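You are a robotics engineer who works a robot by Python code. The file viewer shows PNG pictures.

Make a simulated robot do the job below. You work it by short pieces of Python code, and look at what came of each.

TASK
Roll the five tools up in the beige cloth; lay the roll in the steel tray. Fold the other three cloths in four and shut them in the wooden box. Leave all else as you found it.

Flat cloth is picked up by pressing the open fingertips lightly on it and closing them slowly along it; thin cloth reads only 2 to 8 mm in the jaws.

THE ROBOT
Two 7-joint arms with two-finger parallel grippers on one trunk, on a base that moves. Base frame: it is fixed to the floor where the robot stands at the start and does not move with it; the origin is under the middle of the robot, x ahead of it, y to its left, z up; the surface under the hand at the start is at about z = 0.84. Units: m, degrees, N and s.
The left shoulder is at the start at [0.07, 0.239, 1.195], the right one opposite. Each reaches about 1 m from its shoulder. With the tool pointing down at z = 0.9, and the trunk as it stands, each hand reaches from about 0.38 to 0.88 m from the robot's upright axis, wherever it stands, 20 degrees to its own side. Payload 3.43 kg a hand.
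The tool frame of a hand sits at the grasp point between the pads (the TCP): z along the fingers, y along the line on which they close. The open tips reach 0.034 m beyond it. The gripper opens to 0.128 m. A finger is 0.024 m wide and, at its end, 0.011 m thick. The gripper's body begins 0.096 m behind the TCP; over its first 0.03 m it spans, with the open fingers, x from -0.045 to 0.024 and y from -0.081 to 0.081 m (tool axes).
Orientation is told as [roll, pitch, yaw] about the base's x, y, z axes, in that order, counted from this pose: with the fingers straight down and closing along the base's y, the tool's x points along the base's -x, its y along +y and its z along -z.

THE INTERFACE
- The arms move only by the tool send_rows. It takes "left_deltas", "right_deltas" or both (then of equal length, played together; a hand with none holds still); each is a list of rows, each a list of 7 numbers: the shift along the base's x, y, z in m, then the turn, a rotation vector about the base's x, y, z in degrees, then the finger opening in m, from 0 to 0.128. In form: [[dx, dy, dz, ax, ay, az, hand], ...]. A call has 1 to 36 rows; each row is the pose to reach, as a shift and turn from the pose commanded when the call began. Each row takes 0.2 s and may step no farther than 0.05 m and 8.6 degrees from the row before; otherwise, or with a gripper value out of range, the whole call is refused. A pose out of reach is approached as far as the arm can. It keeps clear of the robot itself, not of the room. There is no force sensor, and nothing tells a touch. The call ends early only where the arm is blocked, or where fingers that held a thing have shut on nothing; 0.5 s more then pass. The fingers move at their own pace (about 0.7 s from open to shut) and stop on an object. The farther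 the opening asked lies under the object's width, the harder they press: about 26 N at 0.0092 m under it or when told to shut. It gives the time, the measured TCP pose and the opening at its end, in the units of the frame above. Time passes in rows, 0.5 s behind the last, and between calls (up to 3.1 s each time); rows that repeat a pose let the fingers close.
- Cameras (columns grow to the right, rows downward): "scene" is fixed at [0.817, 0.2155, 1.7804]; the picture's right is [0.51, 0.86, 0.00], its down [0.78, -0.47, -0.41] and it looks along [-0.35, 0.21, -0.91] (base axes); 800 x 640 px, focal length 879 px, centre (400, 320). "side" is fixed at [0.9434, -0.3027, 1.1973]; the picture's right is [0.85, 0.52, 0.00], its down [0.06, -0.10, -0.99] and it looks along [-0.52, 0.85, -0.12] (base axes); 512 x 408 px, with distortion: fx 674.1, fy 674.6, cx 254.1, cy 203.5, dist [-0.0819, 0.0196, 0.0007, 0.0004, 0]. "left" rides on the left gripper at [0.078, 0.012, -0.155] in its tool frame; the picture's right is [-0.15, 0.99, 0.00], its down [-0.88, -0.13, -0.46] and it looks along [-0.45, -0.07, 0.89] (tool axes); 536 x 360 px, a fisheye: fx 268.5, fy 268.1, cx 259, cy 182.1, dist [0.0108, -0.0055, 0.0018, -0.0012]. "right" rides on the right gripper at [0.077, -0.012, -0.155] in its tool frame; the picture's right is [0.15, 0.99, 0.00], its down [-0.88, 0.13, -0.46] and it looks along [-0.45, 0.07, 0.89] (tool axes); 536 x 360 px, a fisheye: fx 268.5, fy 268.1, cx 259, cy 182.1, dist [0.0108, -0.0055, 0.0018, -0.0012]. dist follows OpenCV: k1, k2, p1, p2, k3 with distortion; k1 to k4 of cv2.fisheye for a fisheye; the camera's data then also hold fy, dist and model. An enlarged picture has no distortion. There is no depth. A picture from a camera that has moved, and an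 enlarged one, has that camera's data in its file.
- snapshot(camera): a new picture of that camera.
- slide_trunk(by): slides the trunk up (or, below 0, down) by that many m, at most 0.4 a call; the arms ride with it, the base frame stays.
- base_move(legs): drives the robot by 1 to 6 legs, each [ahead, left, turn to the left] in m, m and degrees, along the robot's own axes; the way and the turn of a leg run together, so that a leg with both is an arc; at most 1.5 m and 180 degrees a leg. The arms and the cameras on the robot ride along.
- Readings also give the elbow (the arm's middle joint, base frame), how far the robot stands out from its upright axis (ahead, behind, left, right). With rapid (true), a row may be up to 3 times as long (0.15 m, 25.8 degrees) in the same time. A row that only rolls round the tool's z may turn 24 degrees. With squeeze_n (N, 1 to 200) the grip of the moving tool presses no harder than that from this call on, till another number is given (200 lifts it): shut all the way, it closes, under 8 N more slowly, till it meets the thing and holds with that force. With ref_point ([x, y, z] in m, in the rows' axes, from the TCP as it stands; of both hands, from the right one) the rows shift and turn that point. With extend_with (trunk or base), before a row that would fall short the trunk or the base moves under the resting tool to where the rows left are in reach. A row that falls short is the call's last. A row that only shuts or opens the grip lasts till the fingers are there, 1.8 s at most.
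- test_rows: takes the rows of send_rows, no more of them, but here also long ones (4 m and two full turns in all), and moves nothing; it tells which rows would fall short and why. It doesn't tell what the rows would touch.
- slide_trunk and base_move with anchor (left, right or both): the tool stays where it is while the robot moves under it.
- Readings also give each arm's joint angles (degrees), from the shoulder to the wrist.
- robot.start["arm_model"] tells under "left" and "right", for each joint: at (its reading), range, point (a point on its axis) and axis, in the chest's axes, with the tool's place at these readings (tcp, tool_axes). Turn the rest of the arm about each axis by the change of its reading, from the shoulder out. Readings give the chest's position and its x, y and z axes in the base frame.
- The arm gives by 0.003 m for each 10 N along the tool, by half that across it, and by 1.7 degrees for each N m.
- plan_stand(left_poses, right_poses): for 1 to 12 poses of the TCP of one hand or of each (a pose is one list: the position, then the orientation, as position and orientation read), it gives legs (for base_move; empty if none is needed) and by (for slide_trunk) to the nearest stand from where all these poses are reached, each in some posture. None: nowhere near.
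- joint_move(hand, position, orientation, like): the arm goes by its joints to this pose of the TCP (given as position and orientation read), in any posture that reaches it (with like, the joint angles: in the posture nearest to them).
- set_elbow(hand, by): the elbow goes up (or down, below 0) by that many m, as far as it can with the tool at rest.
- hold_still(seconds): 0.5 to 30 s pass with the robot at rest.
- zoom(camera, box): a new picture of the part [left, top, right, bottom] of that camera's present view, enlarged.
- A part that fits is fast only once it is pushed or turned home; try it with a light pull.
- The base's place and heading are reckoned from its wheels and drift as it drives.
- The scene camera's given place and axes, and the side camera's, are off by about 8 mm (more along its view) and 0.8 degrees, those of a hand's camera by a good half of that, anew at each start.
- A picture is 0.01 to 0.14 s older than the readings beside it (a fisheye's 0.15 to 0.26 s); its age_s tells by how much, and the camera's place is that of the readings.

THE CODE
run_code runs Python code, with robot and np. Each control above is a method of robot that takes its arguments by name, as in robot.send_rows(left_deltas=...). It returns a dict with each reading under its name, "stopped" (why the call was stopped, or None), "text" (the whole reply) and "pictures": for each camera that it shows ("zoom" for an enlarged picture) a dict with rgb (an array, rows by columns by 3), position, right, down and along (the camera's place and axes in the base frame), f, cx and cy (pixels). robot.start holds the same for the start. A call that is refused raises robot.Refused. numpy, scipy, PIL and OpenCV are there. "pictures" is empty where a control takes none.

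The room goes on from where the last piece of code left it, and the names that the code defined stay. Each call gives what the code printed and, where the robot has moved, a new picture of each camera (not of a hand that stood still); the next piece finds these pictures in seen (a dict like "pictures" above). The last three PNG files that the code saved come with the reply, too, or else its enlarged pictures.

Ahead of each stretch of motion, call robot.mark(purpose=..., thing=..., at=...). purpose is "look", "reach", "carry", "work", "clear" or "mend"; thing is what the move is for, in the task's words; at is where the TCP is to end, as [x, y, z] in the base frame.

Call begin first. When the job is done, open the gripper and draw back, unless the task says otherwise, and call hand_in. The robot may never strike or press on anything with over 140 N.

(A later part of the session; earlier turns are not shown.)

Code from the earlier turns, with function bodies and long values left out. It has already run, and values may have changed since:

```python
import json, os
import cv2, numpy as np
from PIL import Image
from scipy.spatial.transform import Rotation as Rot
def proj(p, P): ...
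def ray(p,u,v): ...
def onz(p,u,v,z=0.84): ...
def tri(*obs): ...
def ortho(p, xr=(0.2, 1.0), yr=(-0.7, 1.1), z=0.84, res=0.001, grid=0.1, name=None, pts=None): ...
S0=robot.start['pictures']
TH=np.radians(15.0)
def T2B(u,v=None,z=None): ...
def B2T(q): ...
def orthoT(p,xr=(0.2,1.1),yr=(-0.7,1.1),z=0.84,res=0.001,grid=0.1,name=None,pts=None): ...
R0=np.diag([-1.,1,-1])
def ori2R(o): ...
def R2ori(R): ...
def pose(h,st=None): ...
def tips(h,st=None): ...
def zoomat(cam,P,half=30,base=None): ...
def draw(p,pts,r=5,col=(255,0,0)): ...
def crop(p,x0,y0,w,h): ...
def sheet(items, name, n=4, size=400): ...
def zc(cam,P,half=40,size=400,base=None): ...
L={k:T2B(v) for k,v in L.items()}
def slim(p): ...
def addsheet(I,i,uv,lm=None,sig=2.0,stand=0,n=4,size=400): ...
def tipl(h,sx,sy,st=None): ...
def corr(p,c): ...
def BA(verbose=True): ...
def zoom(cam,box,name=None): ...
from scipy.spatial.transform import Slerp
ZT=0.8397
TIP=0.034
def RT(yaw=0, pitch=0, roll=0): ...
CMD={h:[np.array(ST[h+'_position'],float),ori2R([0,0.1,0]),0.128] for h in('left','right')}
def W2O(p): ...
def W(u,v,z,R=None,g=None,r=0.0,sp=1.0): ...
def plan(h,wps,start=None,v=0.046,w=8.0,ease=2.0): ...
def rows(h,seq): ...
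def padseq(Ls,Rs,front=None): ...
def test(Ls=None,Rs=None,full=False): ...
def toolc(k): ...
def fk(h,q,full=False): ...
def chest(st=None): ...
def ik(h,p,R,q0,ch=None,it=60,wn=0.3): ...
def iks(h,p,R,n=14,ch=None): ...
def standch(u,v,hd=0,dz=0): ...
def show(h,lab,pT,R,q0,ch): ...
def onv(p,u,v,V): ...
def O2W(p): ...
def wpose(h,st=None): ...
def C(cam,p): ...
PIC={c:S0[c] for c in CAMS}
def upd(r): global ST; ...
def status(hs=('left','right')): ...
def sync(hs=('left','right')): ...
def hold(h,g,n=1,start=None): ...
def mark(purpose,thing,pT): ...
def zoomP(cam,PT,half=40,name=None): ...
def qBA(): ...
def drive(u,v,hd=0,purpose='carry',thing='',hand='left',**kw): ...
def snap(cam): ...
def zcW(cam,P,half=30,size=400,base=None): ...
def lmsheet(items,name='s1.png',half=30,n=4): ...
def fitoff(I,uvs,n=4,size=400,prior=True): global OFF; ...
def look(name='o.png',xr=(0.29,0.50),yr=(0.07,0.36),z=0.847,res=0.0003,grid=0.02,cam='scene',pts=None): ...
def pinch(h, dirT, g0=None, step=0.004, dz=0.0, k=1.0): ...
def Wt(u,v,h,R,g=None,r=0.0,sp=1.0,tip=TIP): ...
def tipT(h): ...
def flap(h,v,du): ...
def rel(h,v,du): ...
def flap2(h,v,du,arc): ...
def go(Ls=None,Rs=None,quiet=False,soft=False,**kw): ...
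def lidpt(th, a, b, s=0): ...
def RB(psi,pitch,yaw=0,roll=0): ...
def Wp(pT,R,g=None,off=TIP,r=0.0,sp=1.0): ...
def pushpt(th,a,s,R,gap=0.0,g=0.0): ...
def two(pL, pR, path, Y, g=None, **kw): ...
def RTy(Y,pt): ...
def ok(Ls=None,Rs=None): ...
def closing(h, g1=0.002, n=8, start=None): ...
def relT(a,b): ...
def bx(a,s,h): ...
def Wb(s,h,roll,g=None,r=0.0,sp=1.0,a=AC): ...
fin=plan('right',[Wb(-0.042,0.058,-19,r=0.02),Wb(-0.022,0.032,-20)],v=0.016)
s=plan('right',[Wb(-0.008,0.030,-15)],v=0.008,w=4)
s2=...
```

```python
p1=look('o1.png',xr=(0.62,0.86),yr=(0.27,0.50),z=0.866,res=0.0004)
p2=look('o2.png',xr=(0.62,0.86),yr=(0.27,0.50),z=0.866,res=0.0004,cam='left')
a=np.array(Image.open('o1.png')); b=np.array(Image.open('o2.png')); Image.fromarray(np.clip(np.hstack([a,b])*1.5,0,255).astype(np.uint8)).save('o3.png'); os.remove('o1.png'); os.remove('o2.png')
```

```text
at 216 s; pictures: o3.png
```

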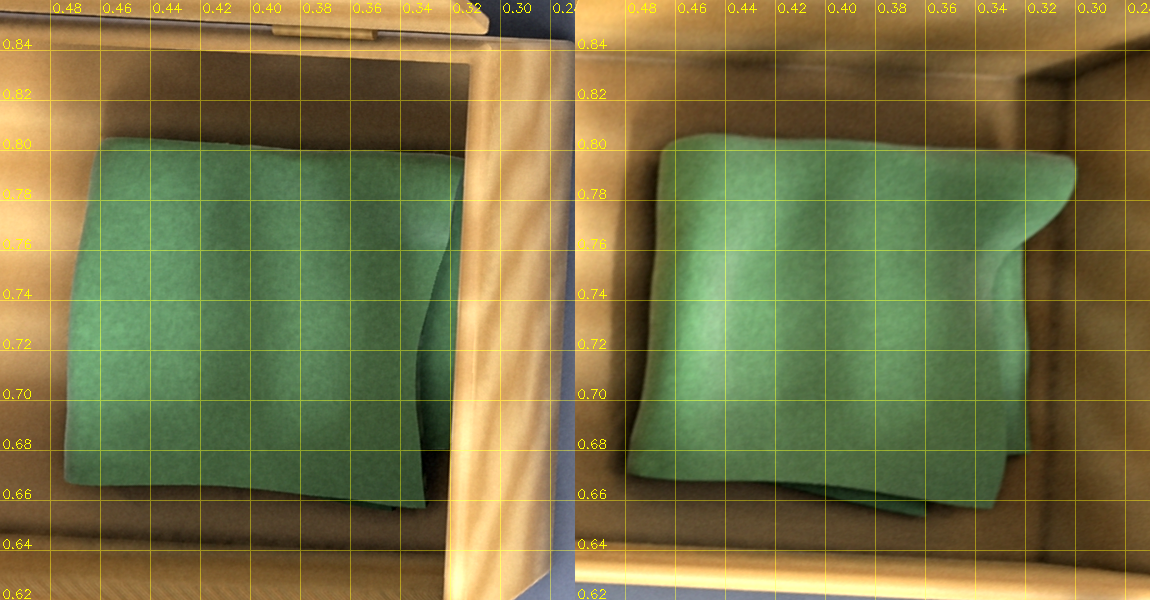

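```python
CMD['left'][0]=CMD['left'][0]+T2B([-0.0005,0.0015,0]); CMD['right'][0]=CMD['right'][0]+T2B([-0.0015,-0.001,0])
sL=plan('left',[Wb(0.222,0.165,2,r=0.03),Wb(0.165,0.143,8,r=0.02),Wb(0.115,0.122,13,r=0.02),Wb(0.072,0.092,17,r=0.02),Wb(0.040,0.062,19,r=0.015,sp=0.7),Wb(0.018,0.046,18,sp=0.6)],v=0.024,w=6)
ok(sL)
mark('carry','white cloth',B2T(sL[-1][0])); go(sL,soft=True)
z=zoom('left',[170,10,440,260],'z1'); z=zoom('scene',[540,190,780,420],'z2')
```

```text
18 rows: every row is in reach
t 220.8 rows 18
left T [0.7404 0.4592 0.9177] err mm [-0.7  0.5 -0.3] deg [0.  0.1 0.2] open 0.0086 q [  92   -1 -105   49   89  -93   50] elbow [0.5  0.63 1.2 ]
at 221 s; pictures: scene, left, side, z1.png, z2.png
```

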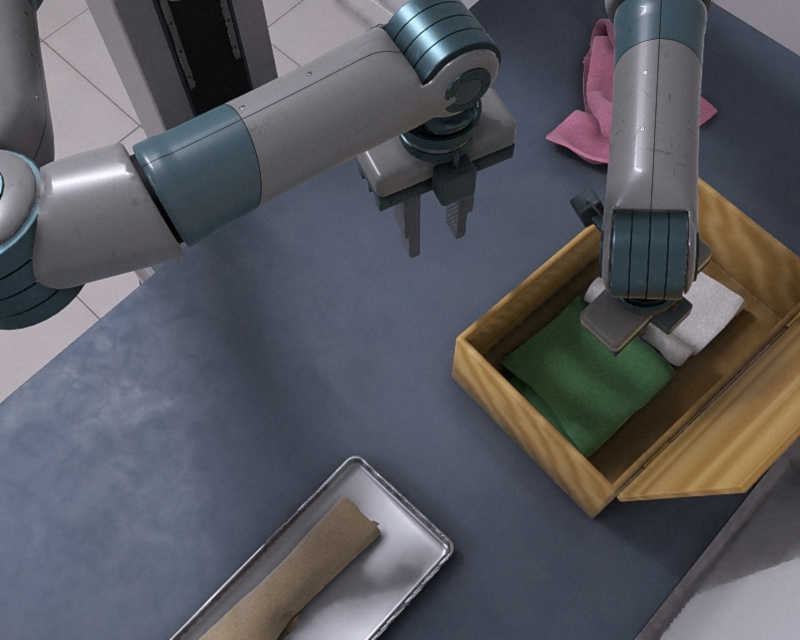

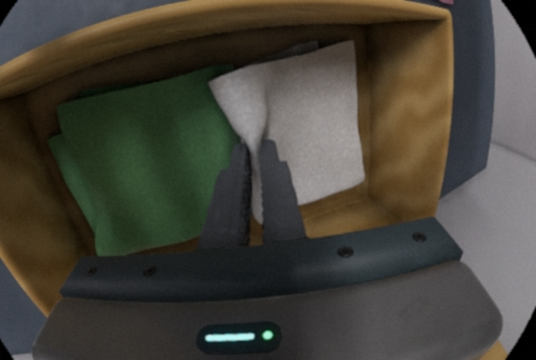

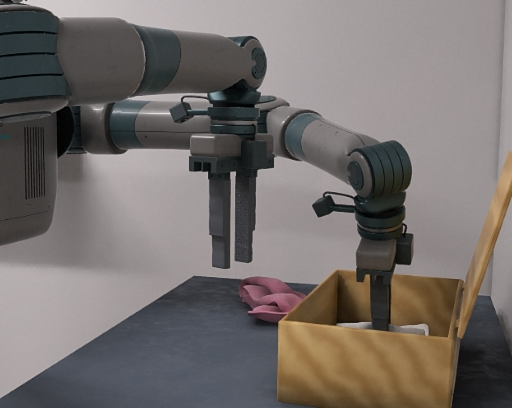

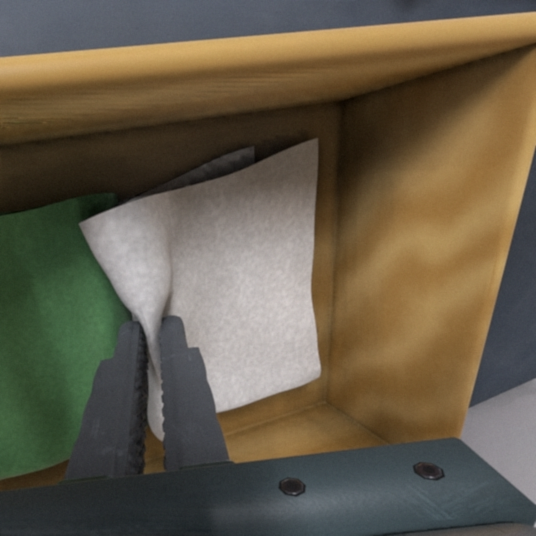

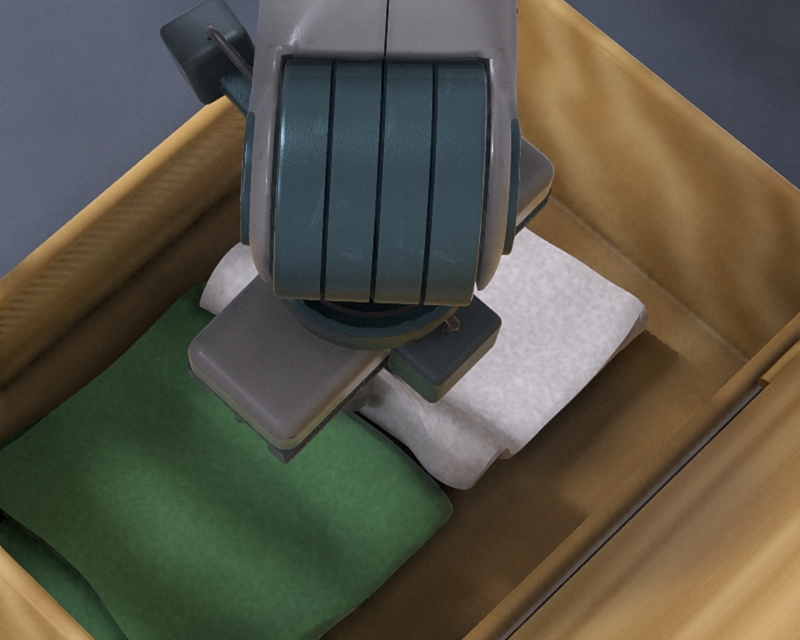

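```python
s=plan('left',[Wb(0.010,0.042,18)],v=0.008,w=4)
s2=hold('left',0.036,2,start=s[-1])
s2+=plan('left',[Wb(0.002,0.10,12,0.036,r=0.03,sp=0.6),Wb(0.08,0.175,0,0.04,a=0.15,r=0.04),Wt(0.62,0.76,0.17,RT(-20),0.04)],start=s2[-1],v=0.04)
ok(s+s2)
mark('carry','white cloth',B2T(s[-1][0])); go(s,soft=True)
mark('clear','white cloth',B2T(s2[-1][0])); go(s2,soft=True)
z=zoom('scene',[480,190,780,470],'z2')
PK2=zoom('left',[130,0,400,170],'z1'); PK3=zoom('right',[420,5,530,135],'z3')
```

```text
19 rows: every row is in reach
t 221.9 rows 3
left T [0.7401 0.4515 0.9145] err mm [-0.6  0.8  0.5] deg [0.  0.1 0.2] open 0.0086 q [  91   -2 -105   47   89  -93   49] elbow [0.5  0.62 1.2 ]
t 231.5 rows 16
left T [0.6191 0.7608 1.0439] err mm [-0.9  0.8  0.2] deg [-0.1  0.4  0.3] open 0.0387 q [103  52 -95  98  99 -94  29] elbow [0.37 0.99 1.25]
at 231 s; pictures: scene, left, side, z2.png, z1.png, z3.png
```

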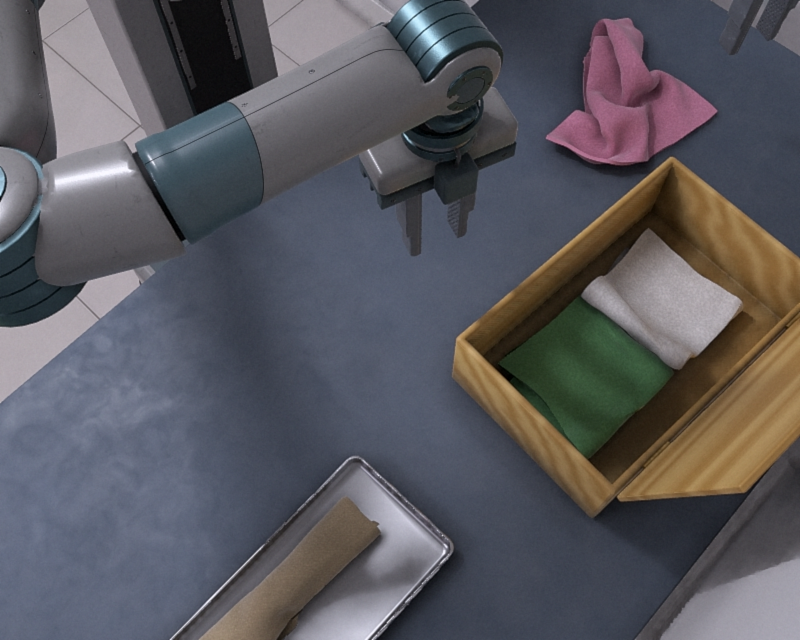

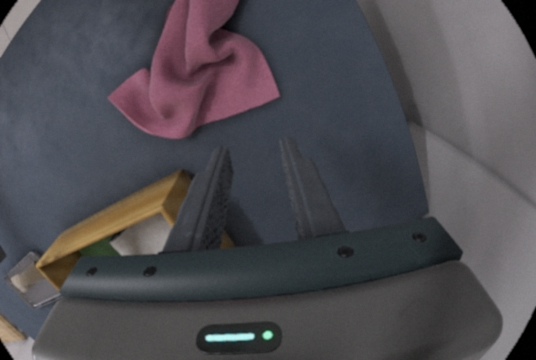

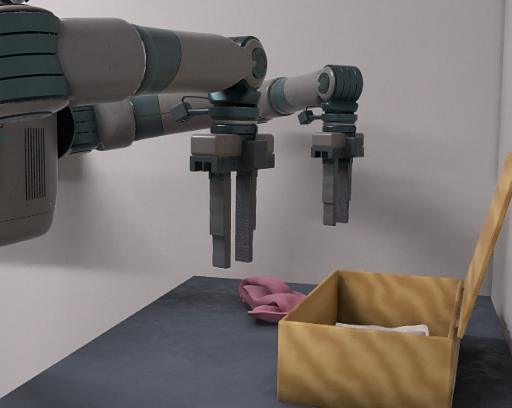

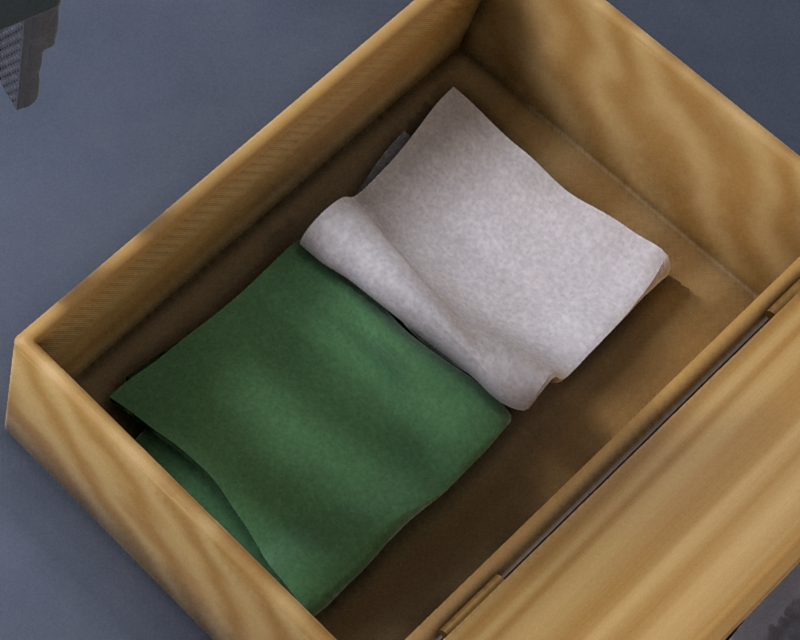

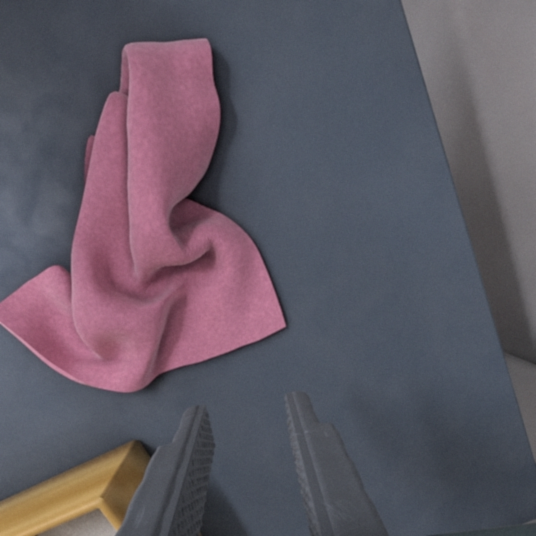

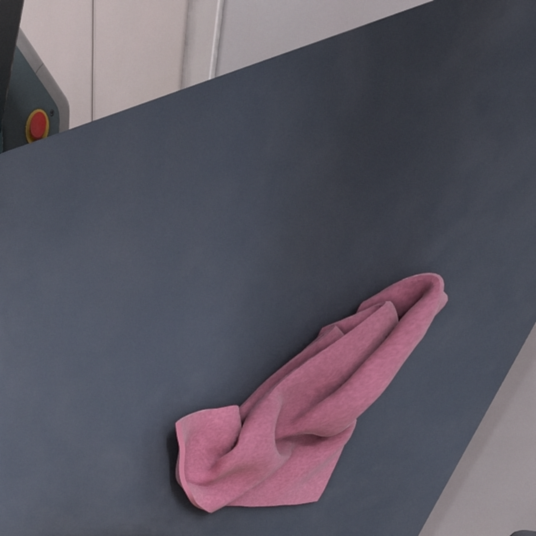

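```python
L['PA']=T2B([0.50,0.605,0.875]); L['PM']=T2B([0.60,0.675,0.87])
for c in ('left','right'): snap(c)
I12=[(c+' PA',zcW(c,L['PA'],h,base=(S0[c] if c in('scene','side') else None))) for c,h in (('scene',70),('side',40),('left',45),('right',35))]
I12+=[(c+' PFL',zcW(c,L['PFL'],h,base=(S0[c] if c in('scene','side') else None))) for c,h in (('scene',70),('left',45),('right',35))]
sheet(I12,'s1.png')
```

```text
at 231 s; pictures: s1.png
```

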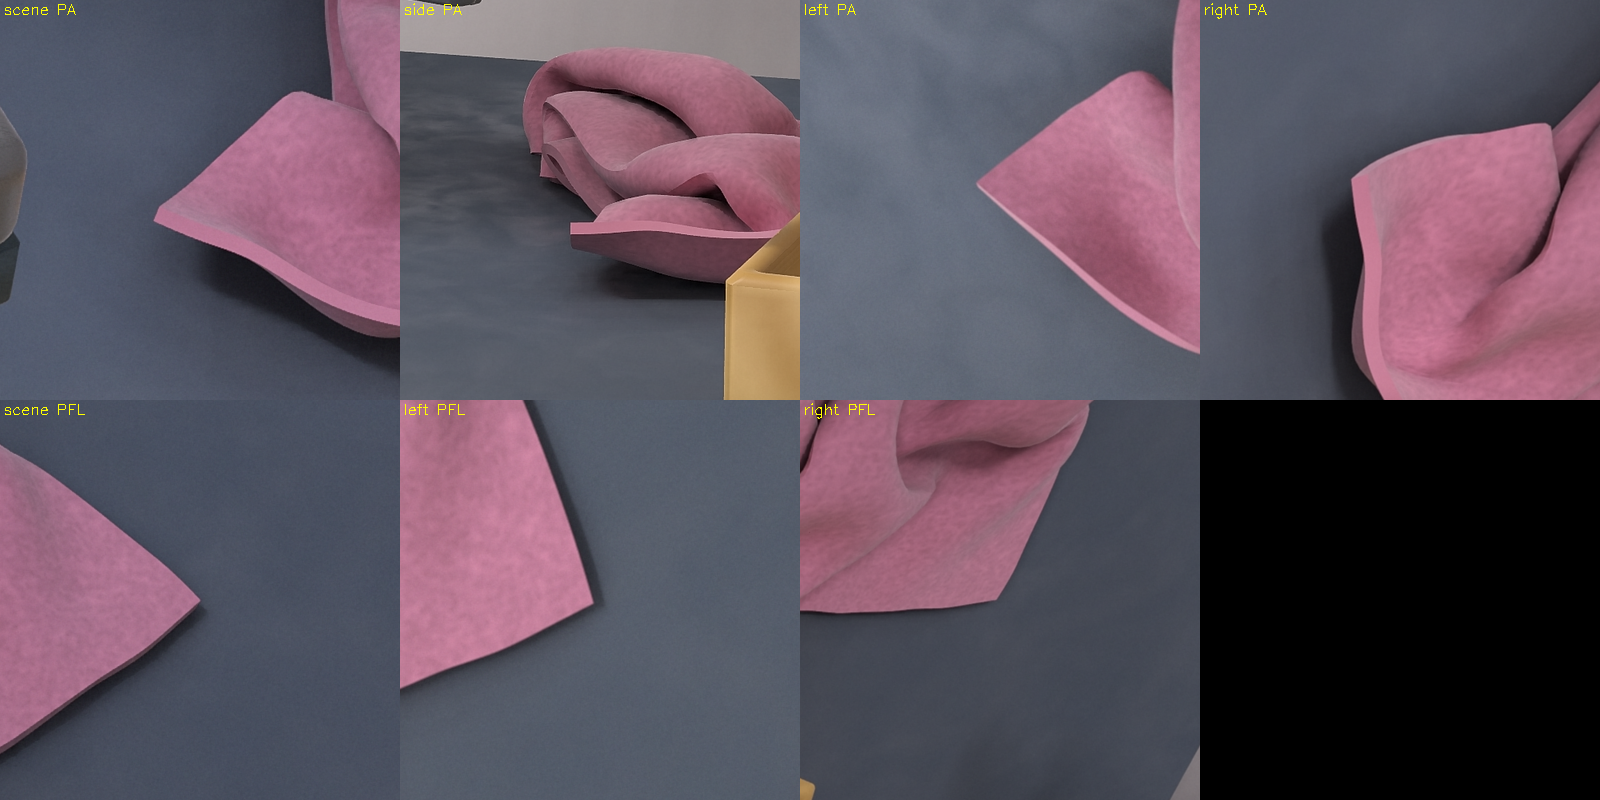

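```python
def TT(I,obs,n=4,size=400):
    X,e=tri(*[(C(I[i][0].split()[0],I[i][1]),u-(i%n)*size,v-(i//n)*size) for i,u,v in obs]); q=B2T(X); q[2]-=ZT; return q,e
print('A',TT(I12,[(0,157,214),(1,570,228),(2,977,184),(3,1357,178)]))
print('A side edge bend',TT(I12,[(0,297,92),(2,1135,72),(3,1547,124)]))
print('B',TT(I12,[(4,200,601),(5,594,604),(6,996,600)]))
# the far edge, from the scene and side/left/right views
def edge3(pa,pts,pb,poly):
    poly=np.array(poly,float); D=np.concatenate([np.linspace(poly[i],poly[i+1],40) for i in range(len(poly)-1)]); out=[]
    for u,v in pts:
        best=min(((max(tri((pa,u,v),(pb,*d))[1]),tuple(d)) for d in D)); X,_=tri((pa,u,v),(pb,*best[1])); q=B2T(X); q[2]-=ZT; out.append(q); print(q,best[0])
    return out
e=edge3(C('scene',I12[0][1]),[(200,230),(250,250),(320,295),(395,316)],C('side',I12[1][1]),[(170,228),(250,226),(300,233),(370,235)])
orthoT([C('left',PIC['left']),PK2],xr=(0.38,0.66),yr=(0.56,0.88),z=0.86,res=0.0005,grid=0.05,name='o1.png')
```

```text
A (array([0.4912, 0.5973, 0.0268]), [0.0012, 0.0002, 0.0003, 0.0009])
A side edge bend (array([0.4881, 0.6623, 0.019 ]), [0.001, 0.0005, 0.0011])
B (array([0.6143, 0.7988, 0.0073]), [0.0011, 0.0005, 0.0009])
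[0.503  0.6032 0.0264] 0.0001
[0.5174 0.6075 0.027 ] 0.0
[0.5401 0.6106 0.0255] 0.0001
[0.5581 0.621  0.0236] 0.0005
at 231 s; pictures: o1.png
```

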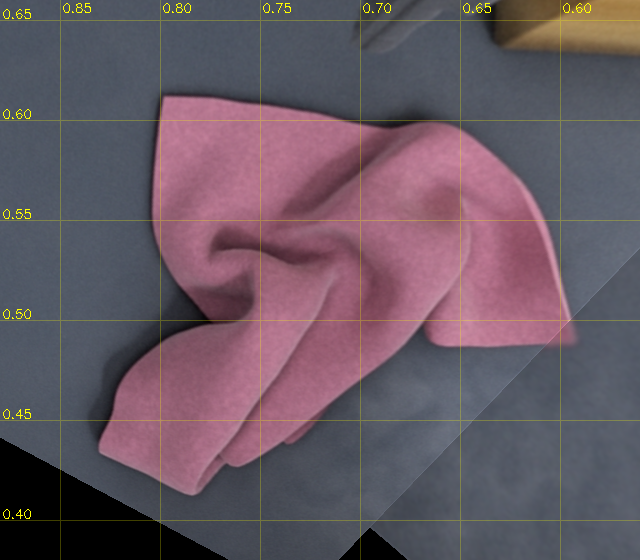

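```python
def RG(yaw,psi=0,pitch=0,roll=0): return Rot.from_euler('z',TH+np.radians(yaw)).as_matrix()@Rot.from_euler('x',roll,degrees=True).as_matrix()@Rot.from_euler('y',pitch,degrees=True).as_matrix()@Rot.from_euler('z',psi,degrees=True).as_matrix()@R0
EA=np.array([0.5075,0.6040]); wA=np.array([-np.sin(np.radians(16)),np.cos(np.radians(16))])
RA=RG(16,-180,0,30)
def At(w,h,g,r=0.0,sp=1.0): return Wt(*(EA+wA*w),h,RA,g,r=r,sp=sp)
sR=plan('right',[Wt(0.53,0.50,0.13,RG(8,-130,0,18),0.04,r=0.05),At(0.010-0.025,0.0178+0.043,0.04,r=0.02),At(0.010,0.0178,0.04,sp=0.4)])
RBc=RG(-7,-90,5); GB=0.034; EB=np.array([0.6122,0.7815]); nB=np.array([np.cos(np.radians(-7)),np.sin(np.radians(-7))])
cB=EB+nB*(0.002-GB/2)
sL=plan('left',[Wt(*cB,0.04,RBc,GB,r=0.03),Wt(*cB,0.0015,RBc,GB,sp=0.35)])
sL=[tuple(CMD['left'])]*(len(sR)-len(sL))+sL
ok(sL,sR)
mark('reach','pink cloth',B2T(sR[-1][0])); go(sL,sR); print(tipT('left'),tipT('right'))
a=zoom('left',[180,70,330,220]); b=zoom('right',[180,70,330,220]); sheet([('l',a),('r',b)],'s1.png',n=2,size=536)
z=zoom('side',[215,265,315,345],'z2')
```

```text
24 rows: every row is in reach
t 237.1 rows 24
left T [0.5992 0.783  0.8781] err mm [-1.  0.  3.] deg [ 0.3 -0.1  0.2] open 0.0342 q [ 88  54 -99  98  90 -83 -50] elbow [0.37 1.   1.18]
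right T [0.5084 0.5981 0.8867] err mm [-1.   0.8 -0.2] deg [ 0.  -0.5  0.4] open 0.039 q [ 83   9 -97  96 -85  55  64] elbow [0.47 0.15 1.14]
[0.5964 0.7835 0.0045] [0.5039 0.6144 0.0175]
at 237 s; pictures: scene, right, left, side, s1.png, z2.png
```

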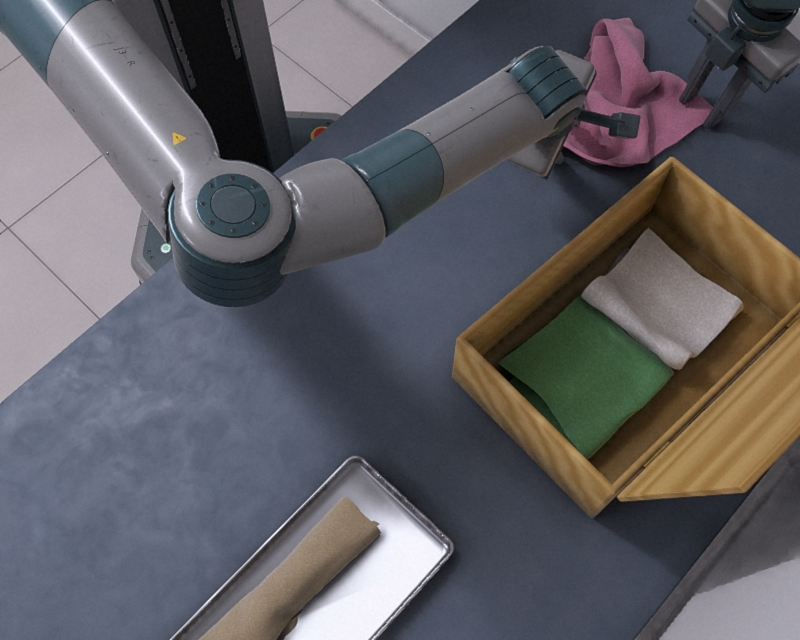

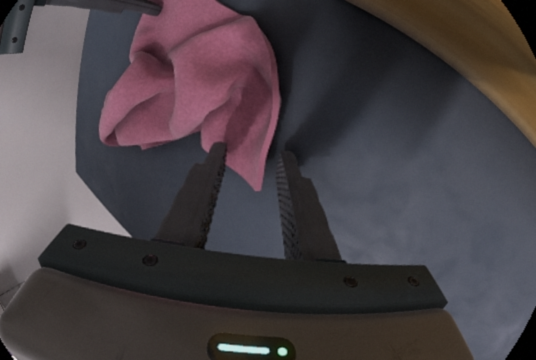

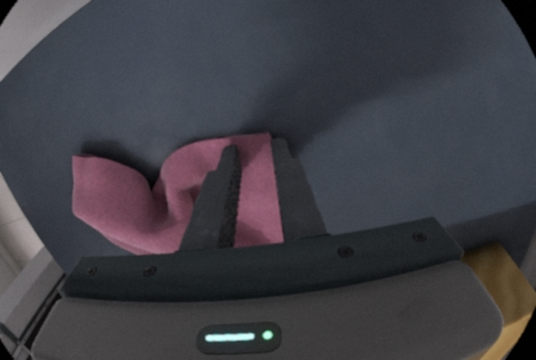

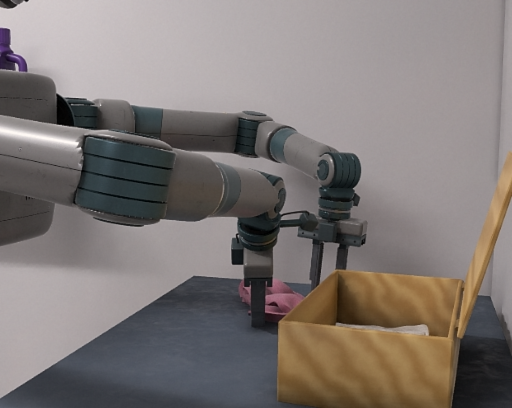

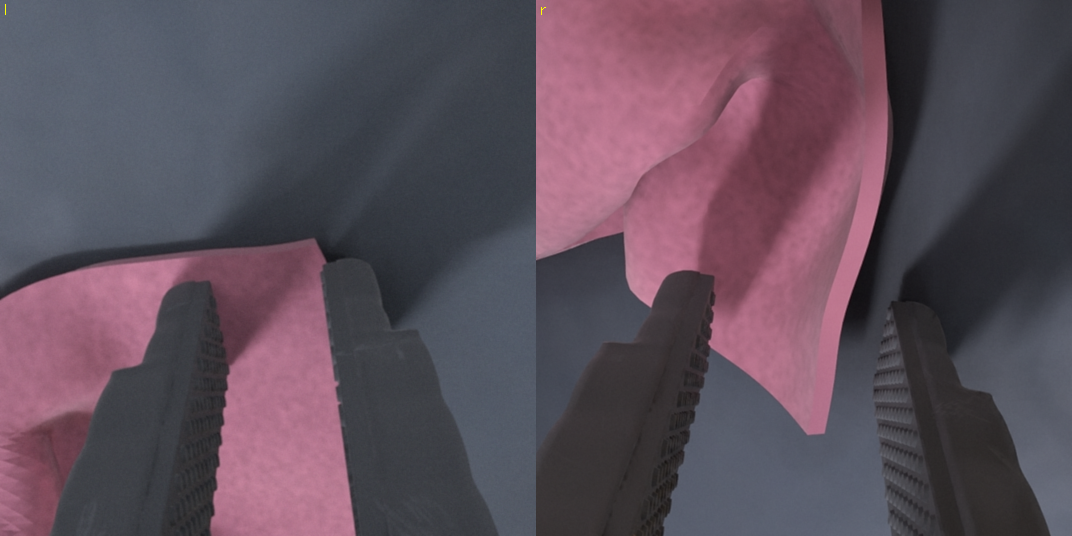

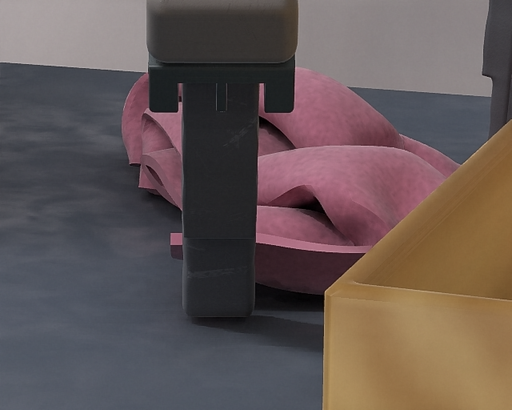

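```python
n=8; p,R,g=CMD['left']; d=T2B([-nB[0],-nB[1],0])
sL=[(p+d*(GB-max(gi,0.006))/2+[0,0,0.0008],R,gi) for gi in np.linspace(GB,0.0005,n+1)[1:]]
sR=[]
for t in np.linspace(0,1,n+1)[1:]:
    w=At(0.010+0.007*t,0.0178-0.0088*t,0.04*(1-t)+0.0005*t); sR.append((w['p'],RA,w['g']))
mark('reach','pink cloth',B2T(sR[-1][0])); go(sL+[sL[-1]],sR+[sR[-1]],soft=True)
a=zoom('left',[190,90,320,220]); b=zoom('right',[190,90,320,220]); sheet([('l',a),('r',b)],'s1.png',n=2,size=536)
```

```text
t 239.1 rows 9
left T [0.5865 0.7849 0.8775] err mm [0.1 0.2 1.6] deg [ 0.1 -0.  -0. ] open 0.0043 q [ 88  55 -99 101  90 -83 -49] elbow [0.36 1.01 1.18]
right T [0.5073 0.6048 0.8782] err mm [-0.2  0.8  0.1] deg [-0.2 -0.2  0.5] open 0.003 q [ 83   8 -97  94 -85  55  63] elbow [0.47 0.16 1.14]
at 239 s; pictures: scene, right, left, side, s1.png
```

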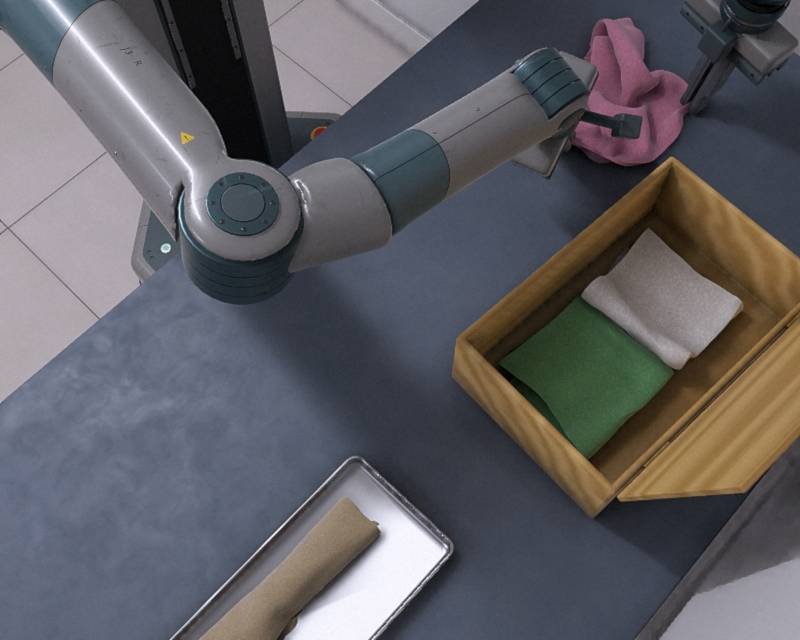

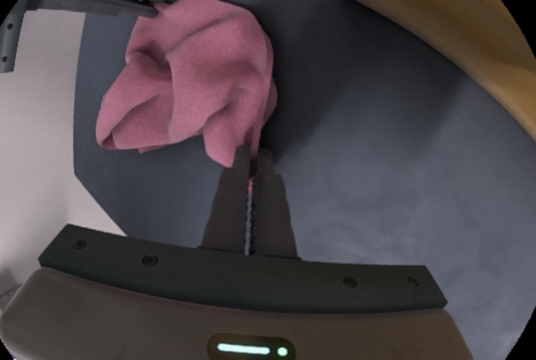

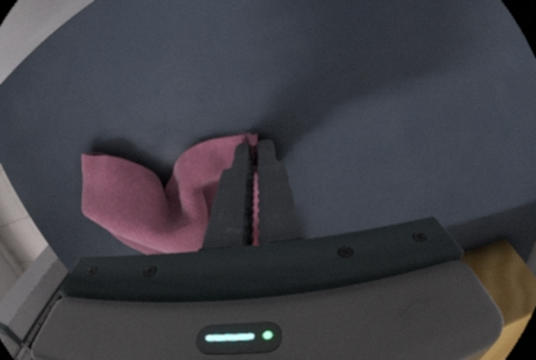

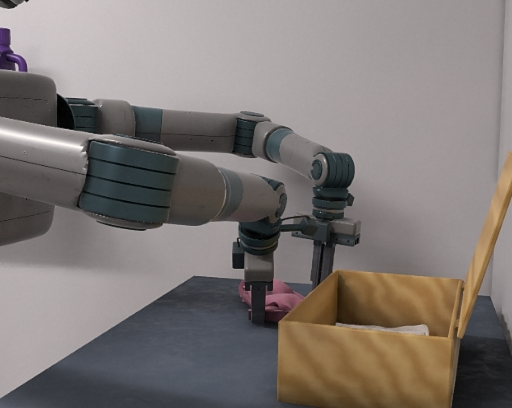

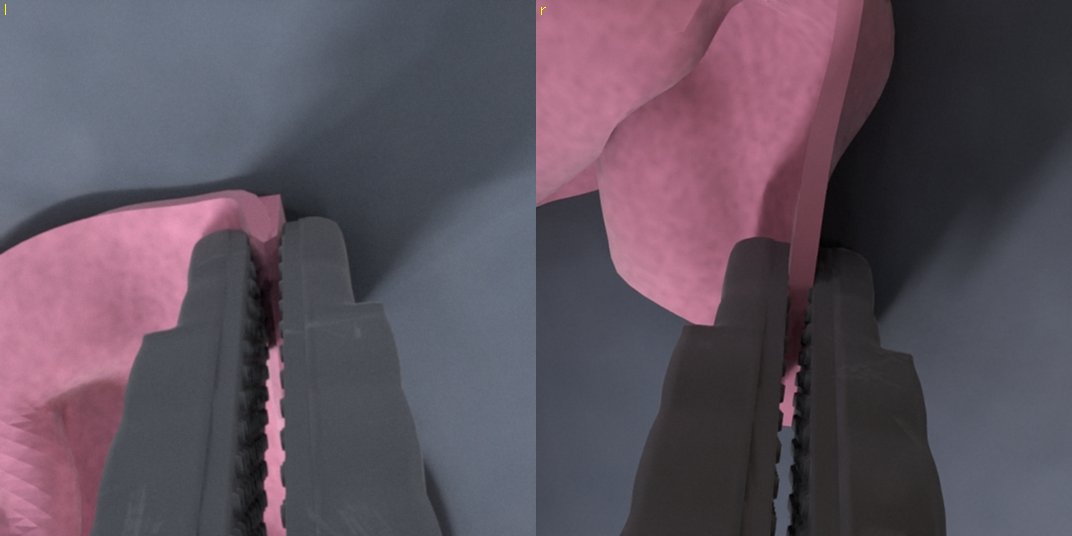

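```python
def sync2(wl,wr,n):
    # both hands through their waypoints in the same n rows, with a smooth start and end
    out=[]
    for h,wps in(('left',wl),('right',wr)):
        if wps is None: out.append(None); continue
        p0,R0_,g0=CMD[h]; P=np.array([p0]+[w['p'] for w in wps]); Rs=Rot.from_matrix([R0_]+[w['R'] for w in wps]); G=[g0]+[w['g'] if w['g'] is not None else g0 for w in wps]
        k=np.arange(len(P)); from scipy.interpolate import PchipInterpolator
        x=np.arange(1,n+1)/n; f=0.18; vv=np.minimum(1,np.minimum(np.linspace(0,1,1001)/f,np.linspace(1,0,1001)/f)); cu=np.cumsum(vv); t=np.interp(x,np.linspace(0,1,1001),cu/cu[-1])*k[-1]
        X=PchipInterpolator(k,P)(t); Rm=Slerp(k,Rs)(np.clip(t,0,k[-1])).as_matrix(); out.append([(X[i],Rm[i],float(np.interp(t[i],k,G))) for i in range(n)])
    return out
YP=-2.5; UH=0.515; VM=0.43
def pk(u,h,pt,half,vm=None):
    vm=VM if vm is None else vm; a=np.radians(YP); e=np.array([-np.sin(a),np.cos(a)])
    return Wt(*(np.array([u,vm])+e*half),h,RG(YP,-90,pt)),Wt(*(np.array([u,vm])-e*half),h,RG(YP,-90,pt))
fl,fr=pk(UH,0.315,0,0.116)
wl=[Wt(0.575,0.755,0.11,RG(-8,-90,3)),Wt(0.545,0.665,0.23,RG(-6,-90,1)),fl]
wr=[Wt(0.502,0.570,0.115,RG(10,-155,0,20)),Wt(0.505,0.450,0.23,RG(3,-120,0,9)),fr]
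sL,sR=sync2(wl,wr,20)
print([round(float(np.linalg.norm((a[0]+TIP*a[1][:,2])-(b[0]+TIP*b[1][:,2]))),3) for a,b in zip(sL,sR)])
ok(sL,sR)
mark('work','pink cloth',B2T(sR[-1][0])); go(sL,sR,soft=True)
z=zoom('side',[100,120,300,360],'z2')
```

```text
[0.184, 0.185, 0.187, 0.19, 0.192, 0.195, 0.198, 0.202, 0.205, 0.209, 0.213, 0.216, 0.22, 0.223, 0.225, 0.228, 0.23, 0.231, 0.232, 0.232]
20 rows: every row is in reach
t 243.5 rows 20
left T [0.5195 0.5462 1.189 ] err mm [-0.5  0.3  0.3] deg [-0.2  0.2  0.2] open 0.0043 q [115  32 -86 106 115 -99 -12] elbow [0.43 0.87 1.36]
right T [0.51   0.3141 1.1891] err mm [ 0.  -0.   0.4] deg [-0.  -0.1  0.5] open 0.003 q [113  30 -84 106 -66 101 -12] elbow [0.39 0.   1.35]
at 244 s; pictures: scene, right, left, side, z2.png
```

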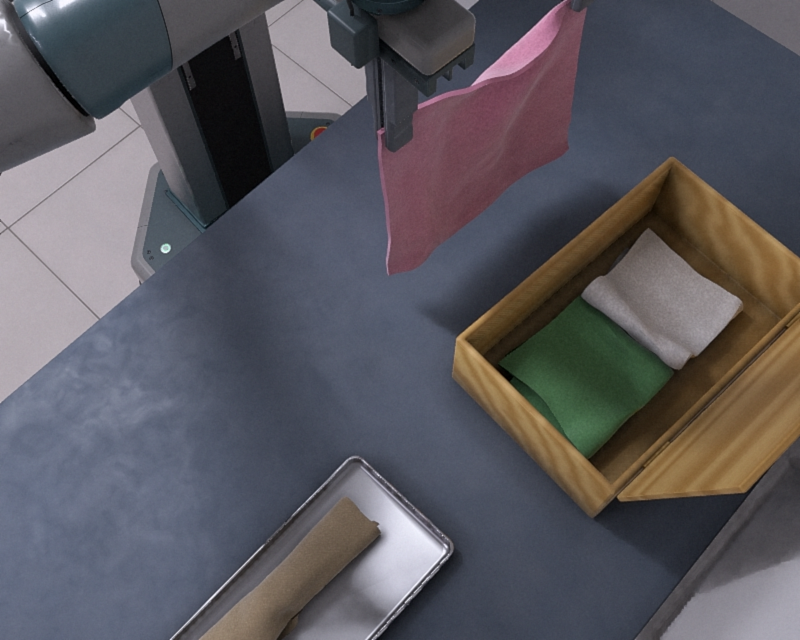

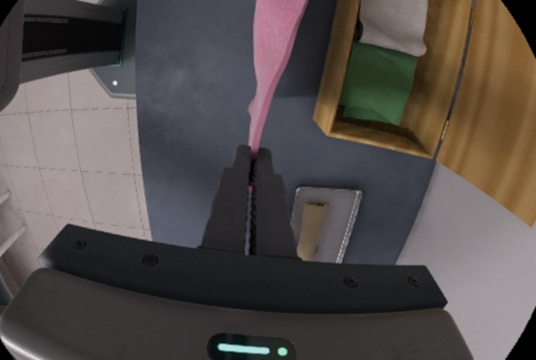

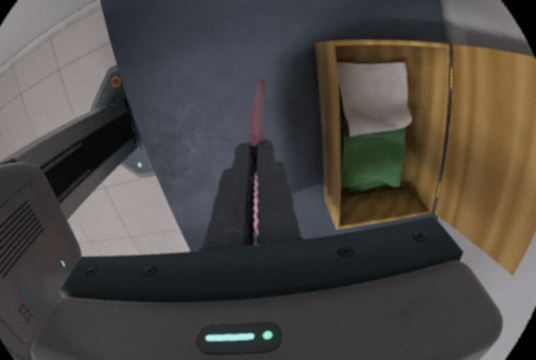

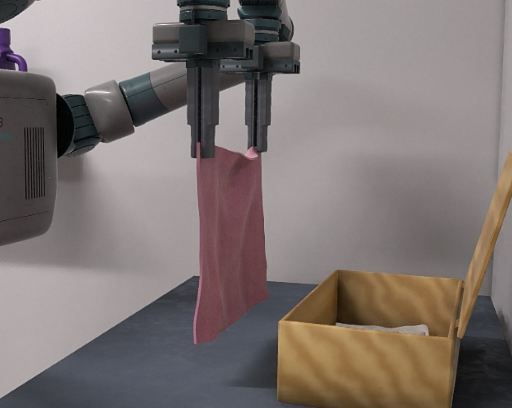

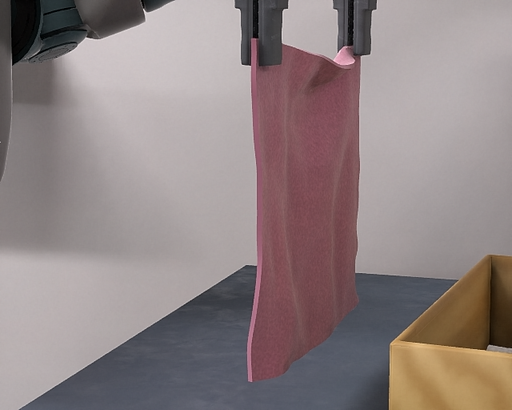

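```python
sc=C('scene',S0['scene']); sd=C('side',S0['side'])
for n_,a,b in [('low right',(388,273),(195,344)),('low left',(568,149),(269,297)),('top right',(379,129),(198,143))]:
    X,e=tri((sc,*a),(sd,*b)); q=B2T(X); q[2]-=ZT; print(n_,q,e)
z=zoom('scene',[360,0,600,290],'z1')
```

```text
low right [0.5017 0.3091 0.0592] [0.0002, 0.0002]
low left [0.5346 0.5806 0.0616] [0.0003, 0.0003]
top right [0.5077 0.302  0.3354] [0.001, 0.001]
at 246 s; pictures: z1.png
```

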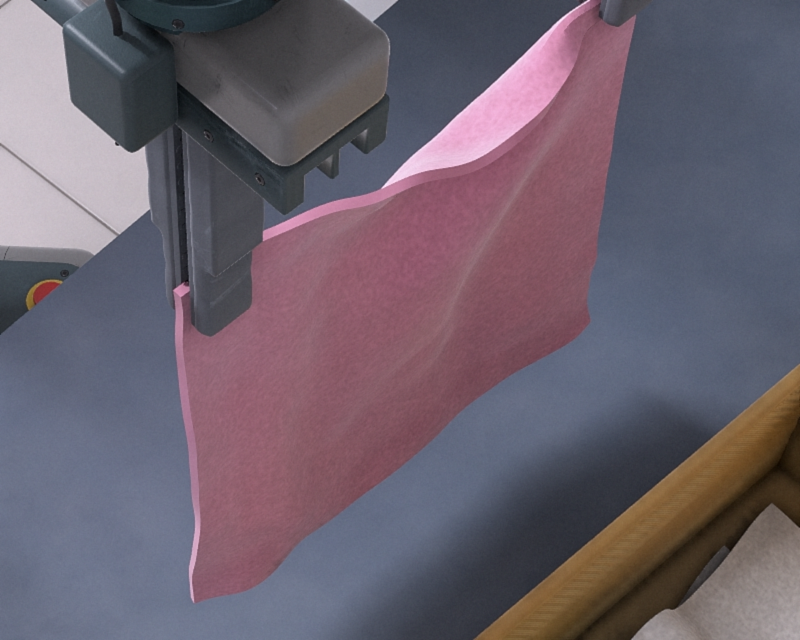

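```python
def pk2(u,h,pt,half=0.1225,dl=-0.006,dul=0.0):
    a=np.radians(YP); e=np.array([-np.sin(a),np.cos(a)])
    return Wt(*(np.array([u+dul,VM+0.003])+e*half),h+dl,RG(YP,-90,pt)),Wt(*(np.array([u,VM+0.003])-e*half),h,RG(YP,-90,pt))
P=[pk2(0.565,0.285,0),pk2(0.545,0.252,0),pk2(0.475,0.192,0),pk2(0.408,0.128,0)]
sL,sR=sync2([p[0] for p in P],[p[1] for p in P],18)
ok(sL,sR)
mark('work','pink cloth',B2T(sR[-1][0])); go(sL,sR,soft=True)
look('o1.png',xr=(0.36,0.62),yr=(0.26,0.62),z=0.844,res=0.0005)
z=zoom('side',[110,220,290,400],'z2')
```

```text
18 rows: every row is in reach
t 250.6 rows 18
left T [0.4123 0.5556 0.9954] err mm [-1.1  0.2 -0.3] deg [0.  0.  0.1] open 0.0043 q [100  35 -95 136  97 -85  10] elbow [0.45 0.89 1.26]
right T [0.4024 0.3116 1.0023] err mm [-0.3  1.   0.6] deg [-0.  -0.2  0.5] open 0.003 q [ 99  35 -92 135 -83  87   9] elbow [ 0.4  -0.03  1.25]
at 251 s; pictures: scene, right, left, side, o1.png, z2.png
```

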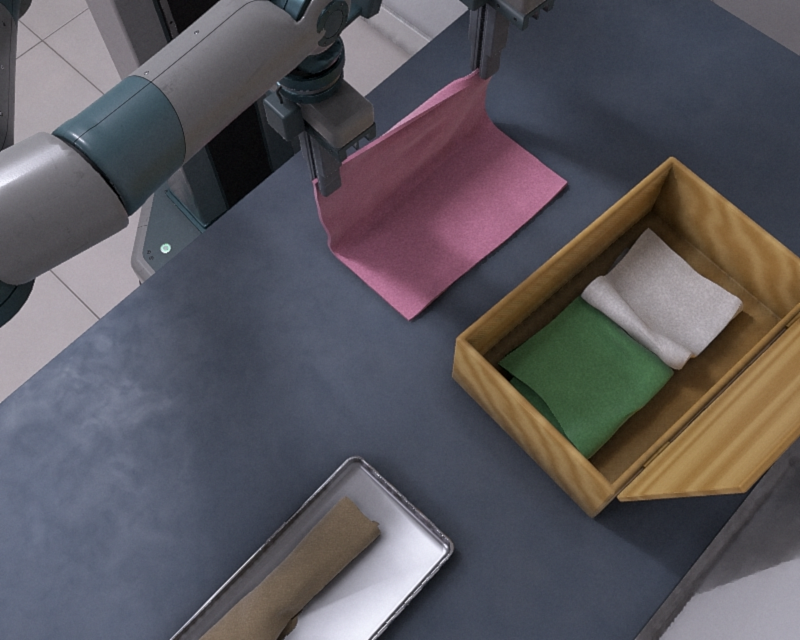

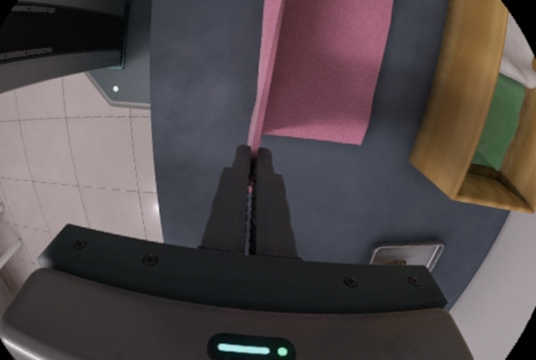

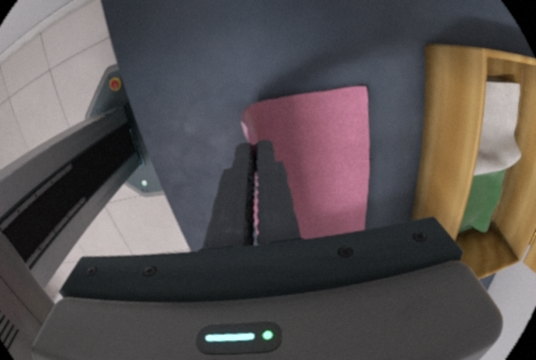

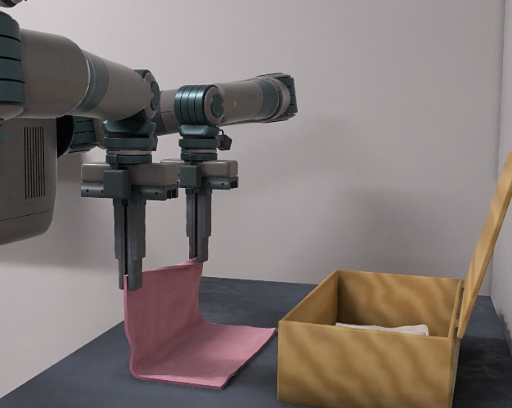

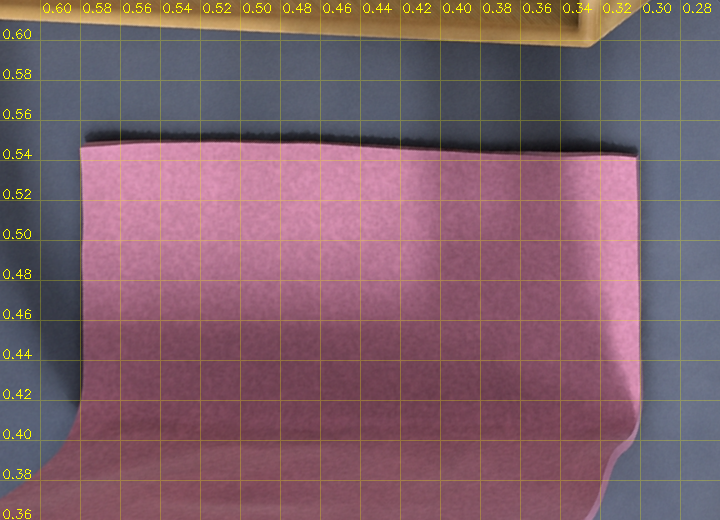

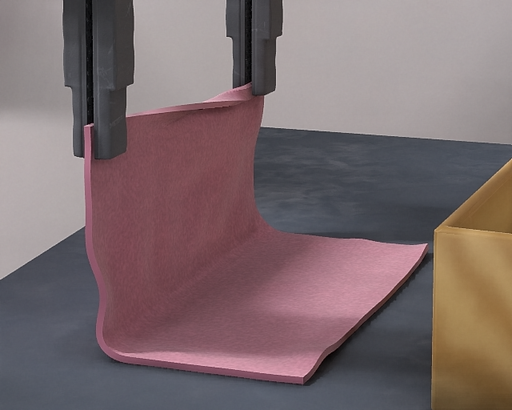

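```python
def pk3(du,h,pt,dl):
    return Wt(0.5145+du,0.5605,h+dl,RG(-1.2,-90,pt)),Wt(0.517+du,0.3145,h,RG(-1.2,-90,pt))
P=[pk3(-0.075,0.108,4,-0.005),pk3(-0.037,0.072,9,-0.004),pk3(-0.010,0.038,13,-0.002),pk3(0,0.017,15,0)]
sL,sR=sync2([p[0] for p in P],[p[1] for p in P],13)
ok(sL,sR)
mark('work','pink cloth',B2T(sR[-1][0])); go(sL,sR,soft=True)
a=zoom('left',[110,80,330,230]); b=zoom('right',[110,20,330,230]); sheet([('l',a),('r',b)],'s1.png',n=2,size=536)
z=zoom('side',[110,270,290,400],'z2')
```

```text
13 rows: every row is in reach
t 253.6 rows 13
left T [0.5229 0.5607 0.8898] err mm [-0.4  0.4  0.3] deg [ 0.1 -0.5  0.2] open 0.0042 q [  90   32 -100  105  101  -84  -17] elbow [0.46 0.87 1.18]
right T [0.5252 0.3149 0.89  ] err mm [-0.6  0.6  0.5] deg [ 0.3 -0.8  0.4] open 0.003 q [ 88  29 -97 101 -80  87 -21] elbow [0.43 0.01 1.17]
at 254 s; pictures: scene, right, left, side, s1.png, z2.png
```

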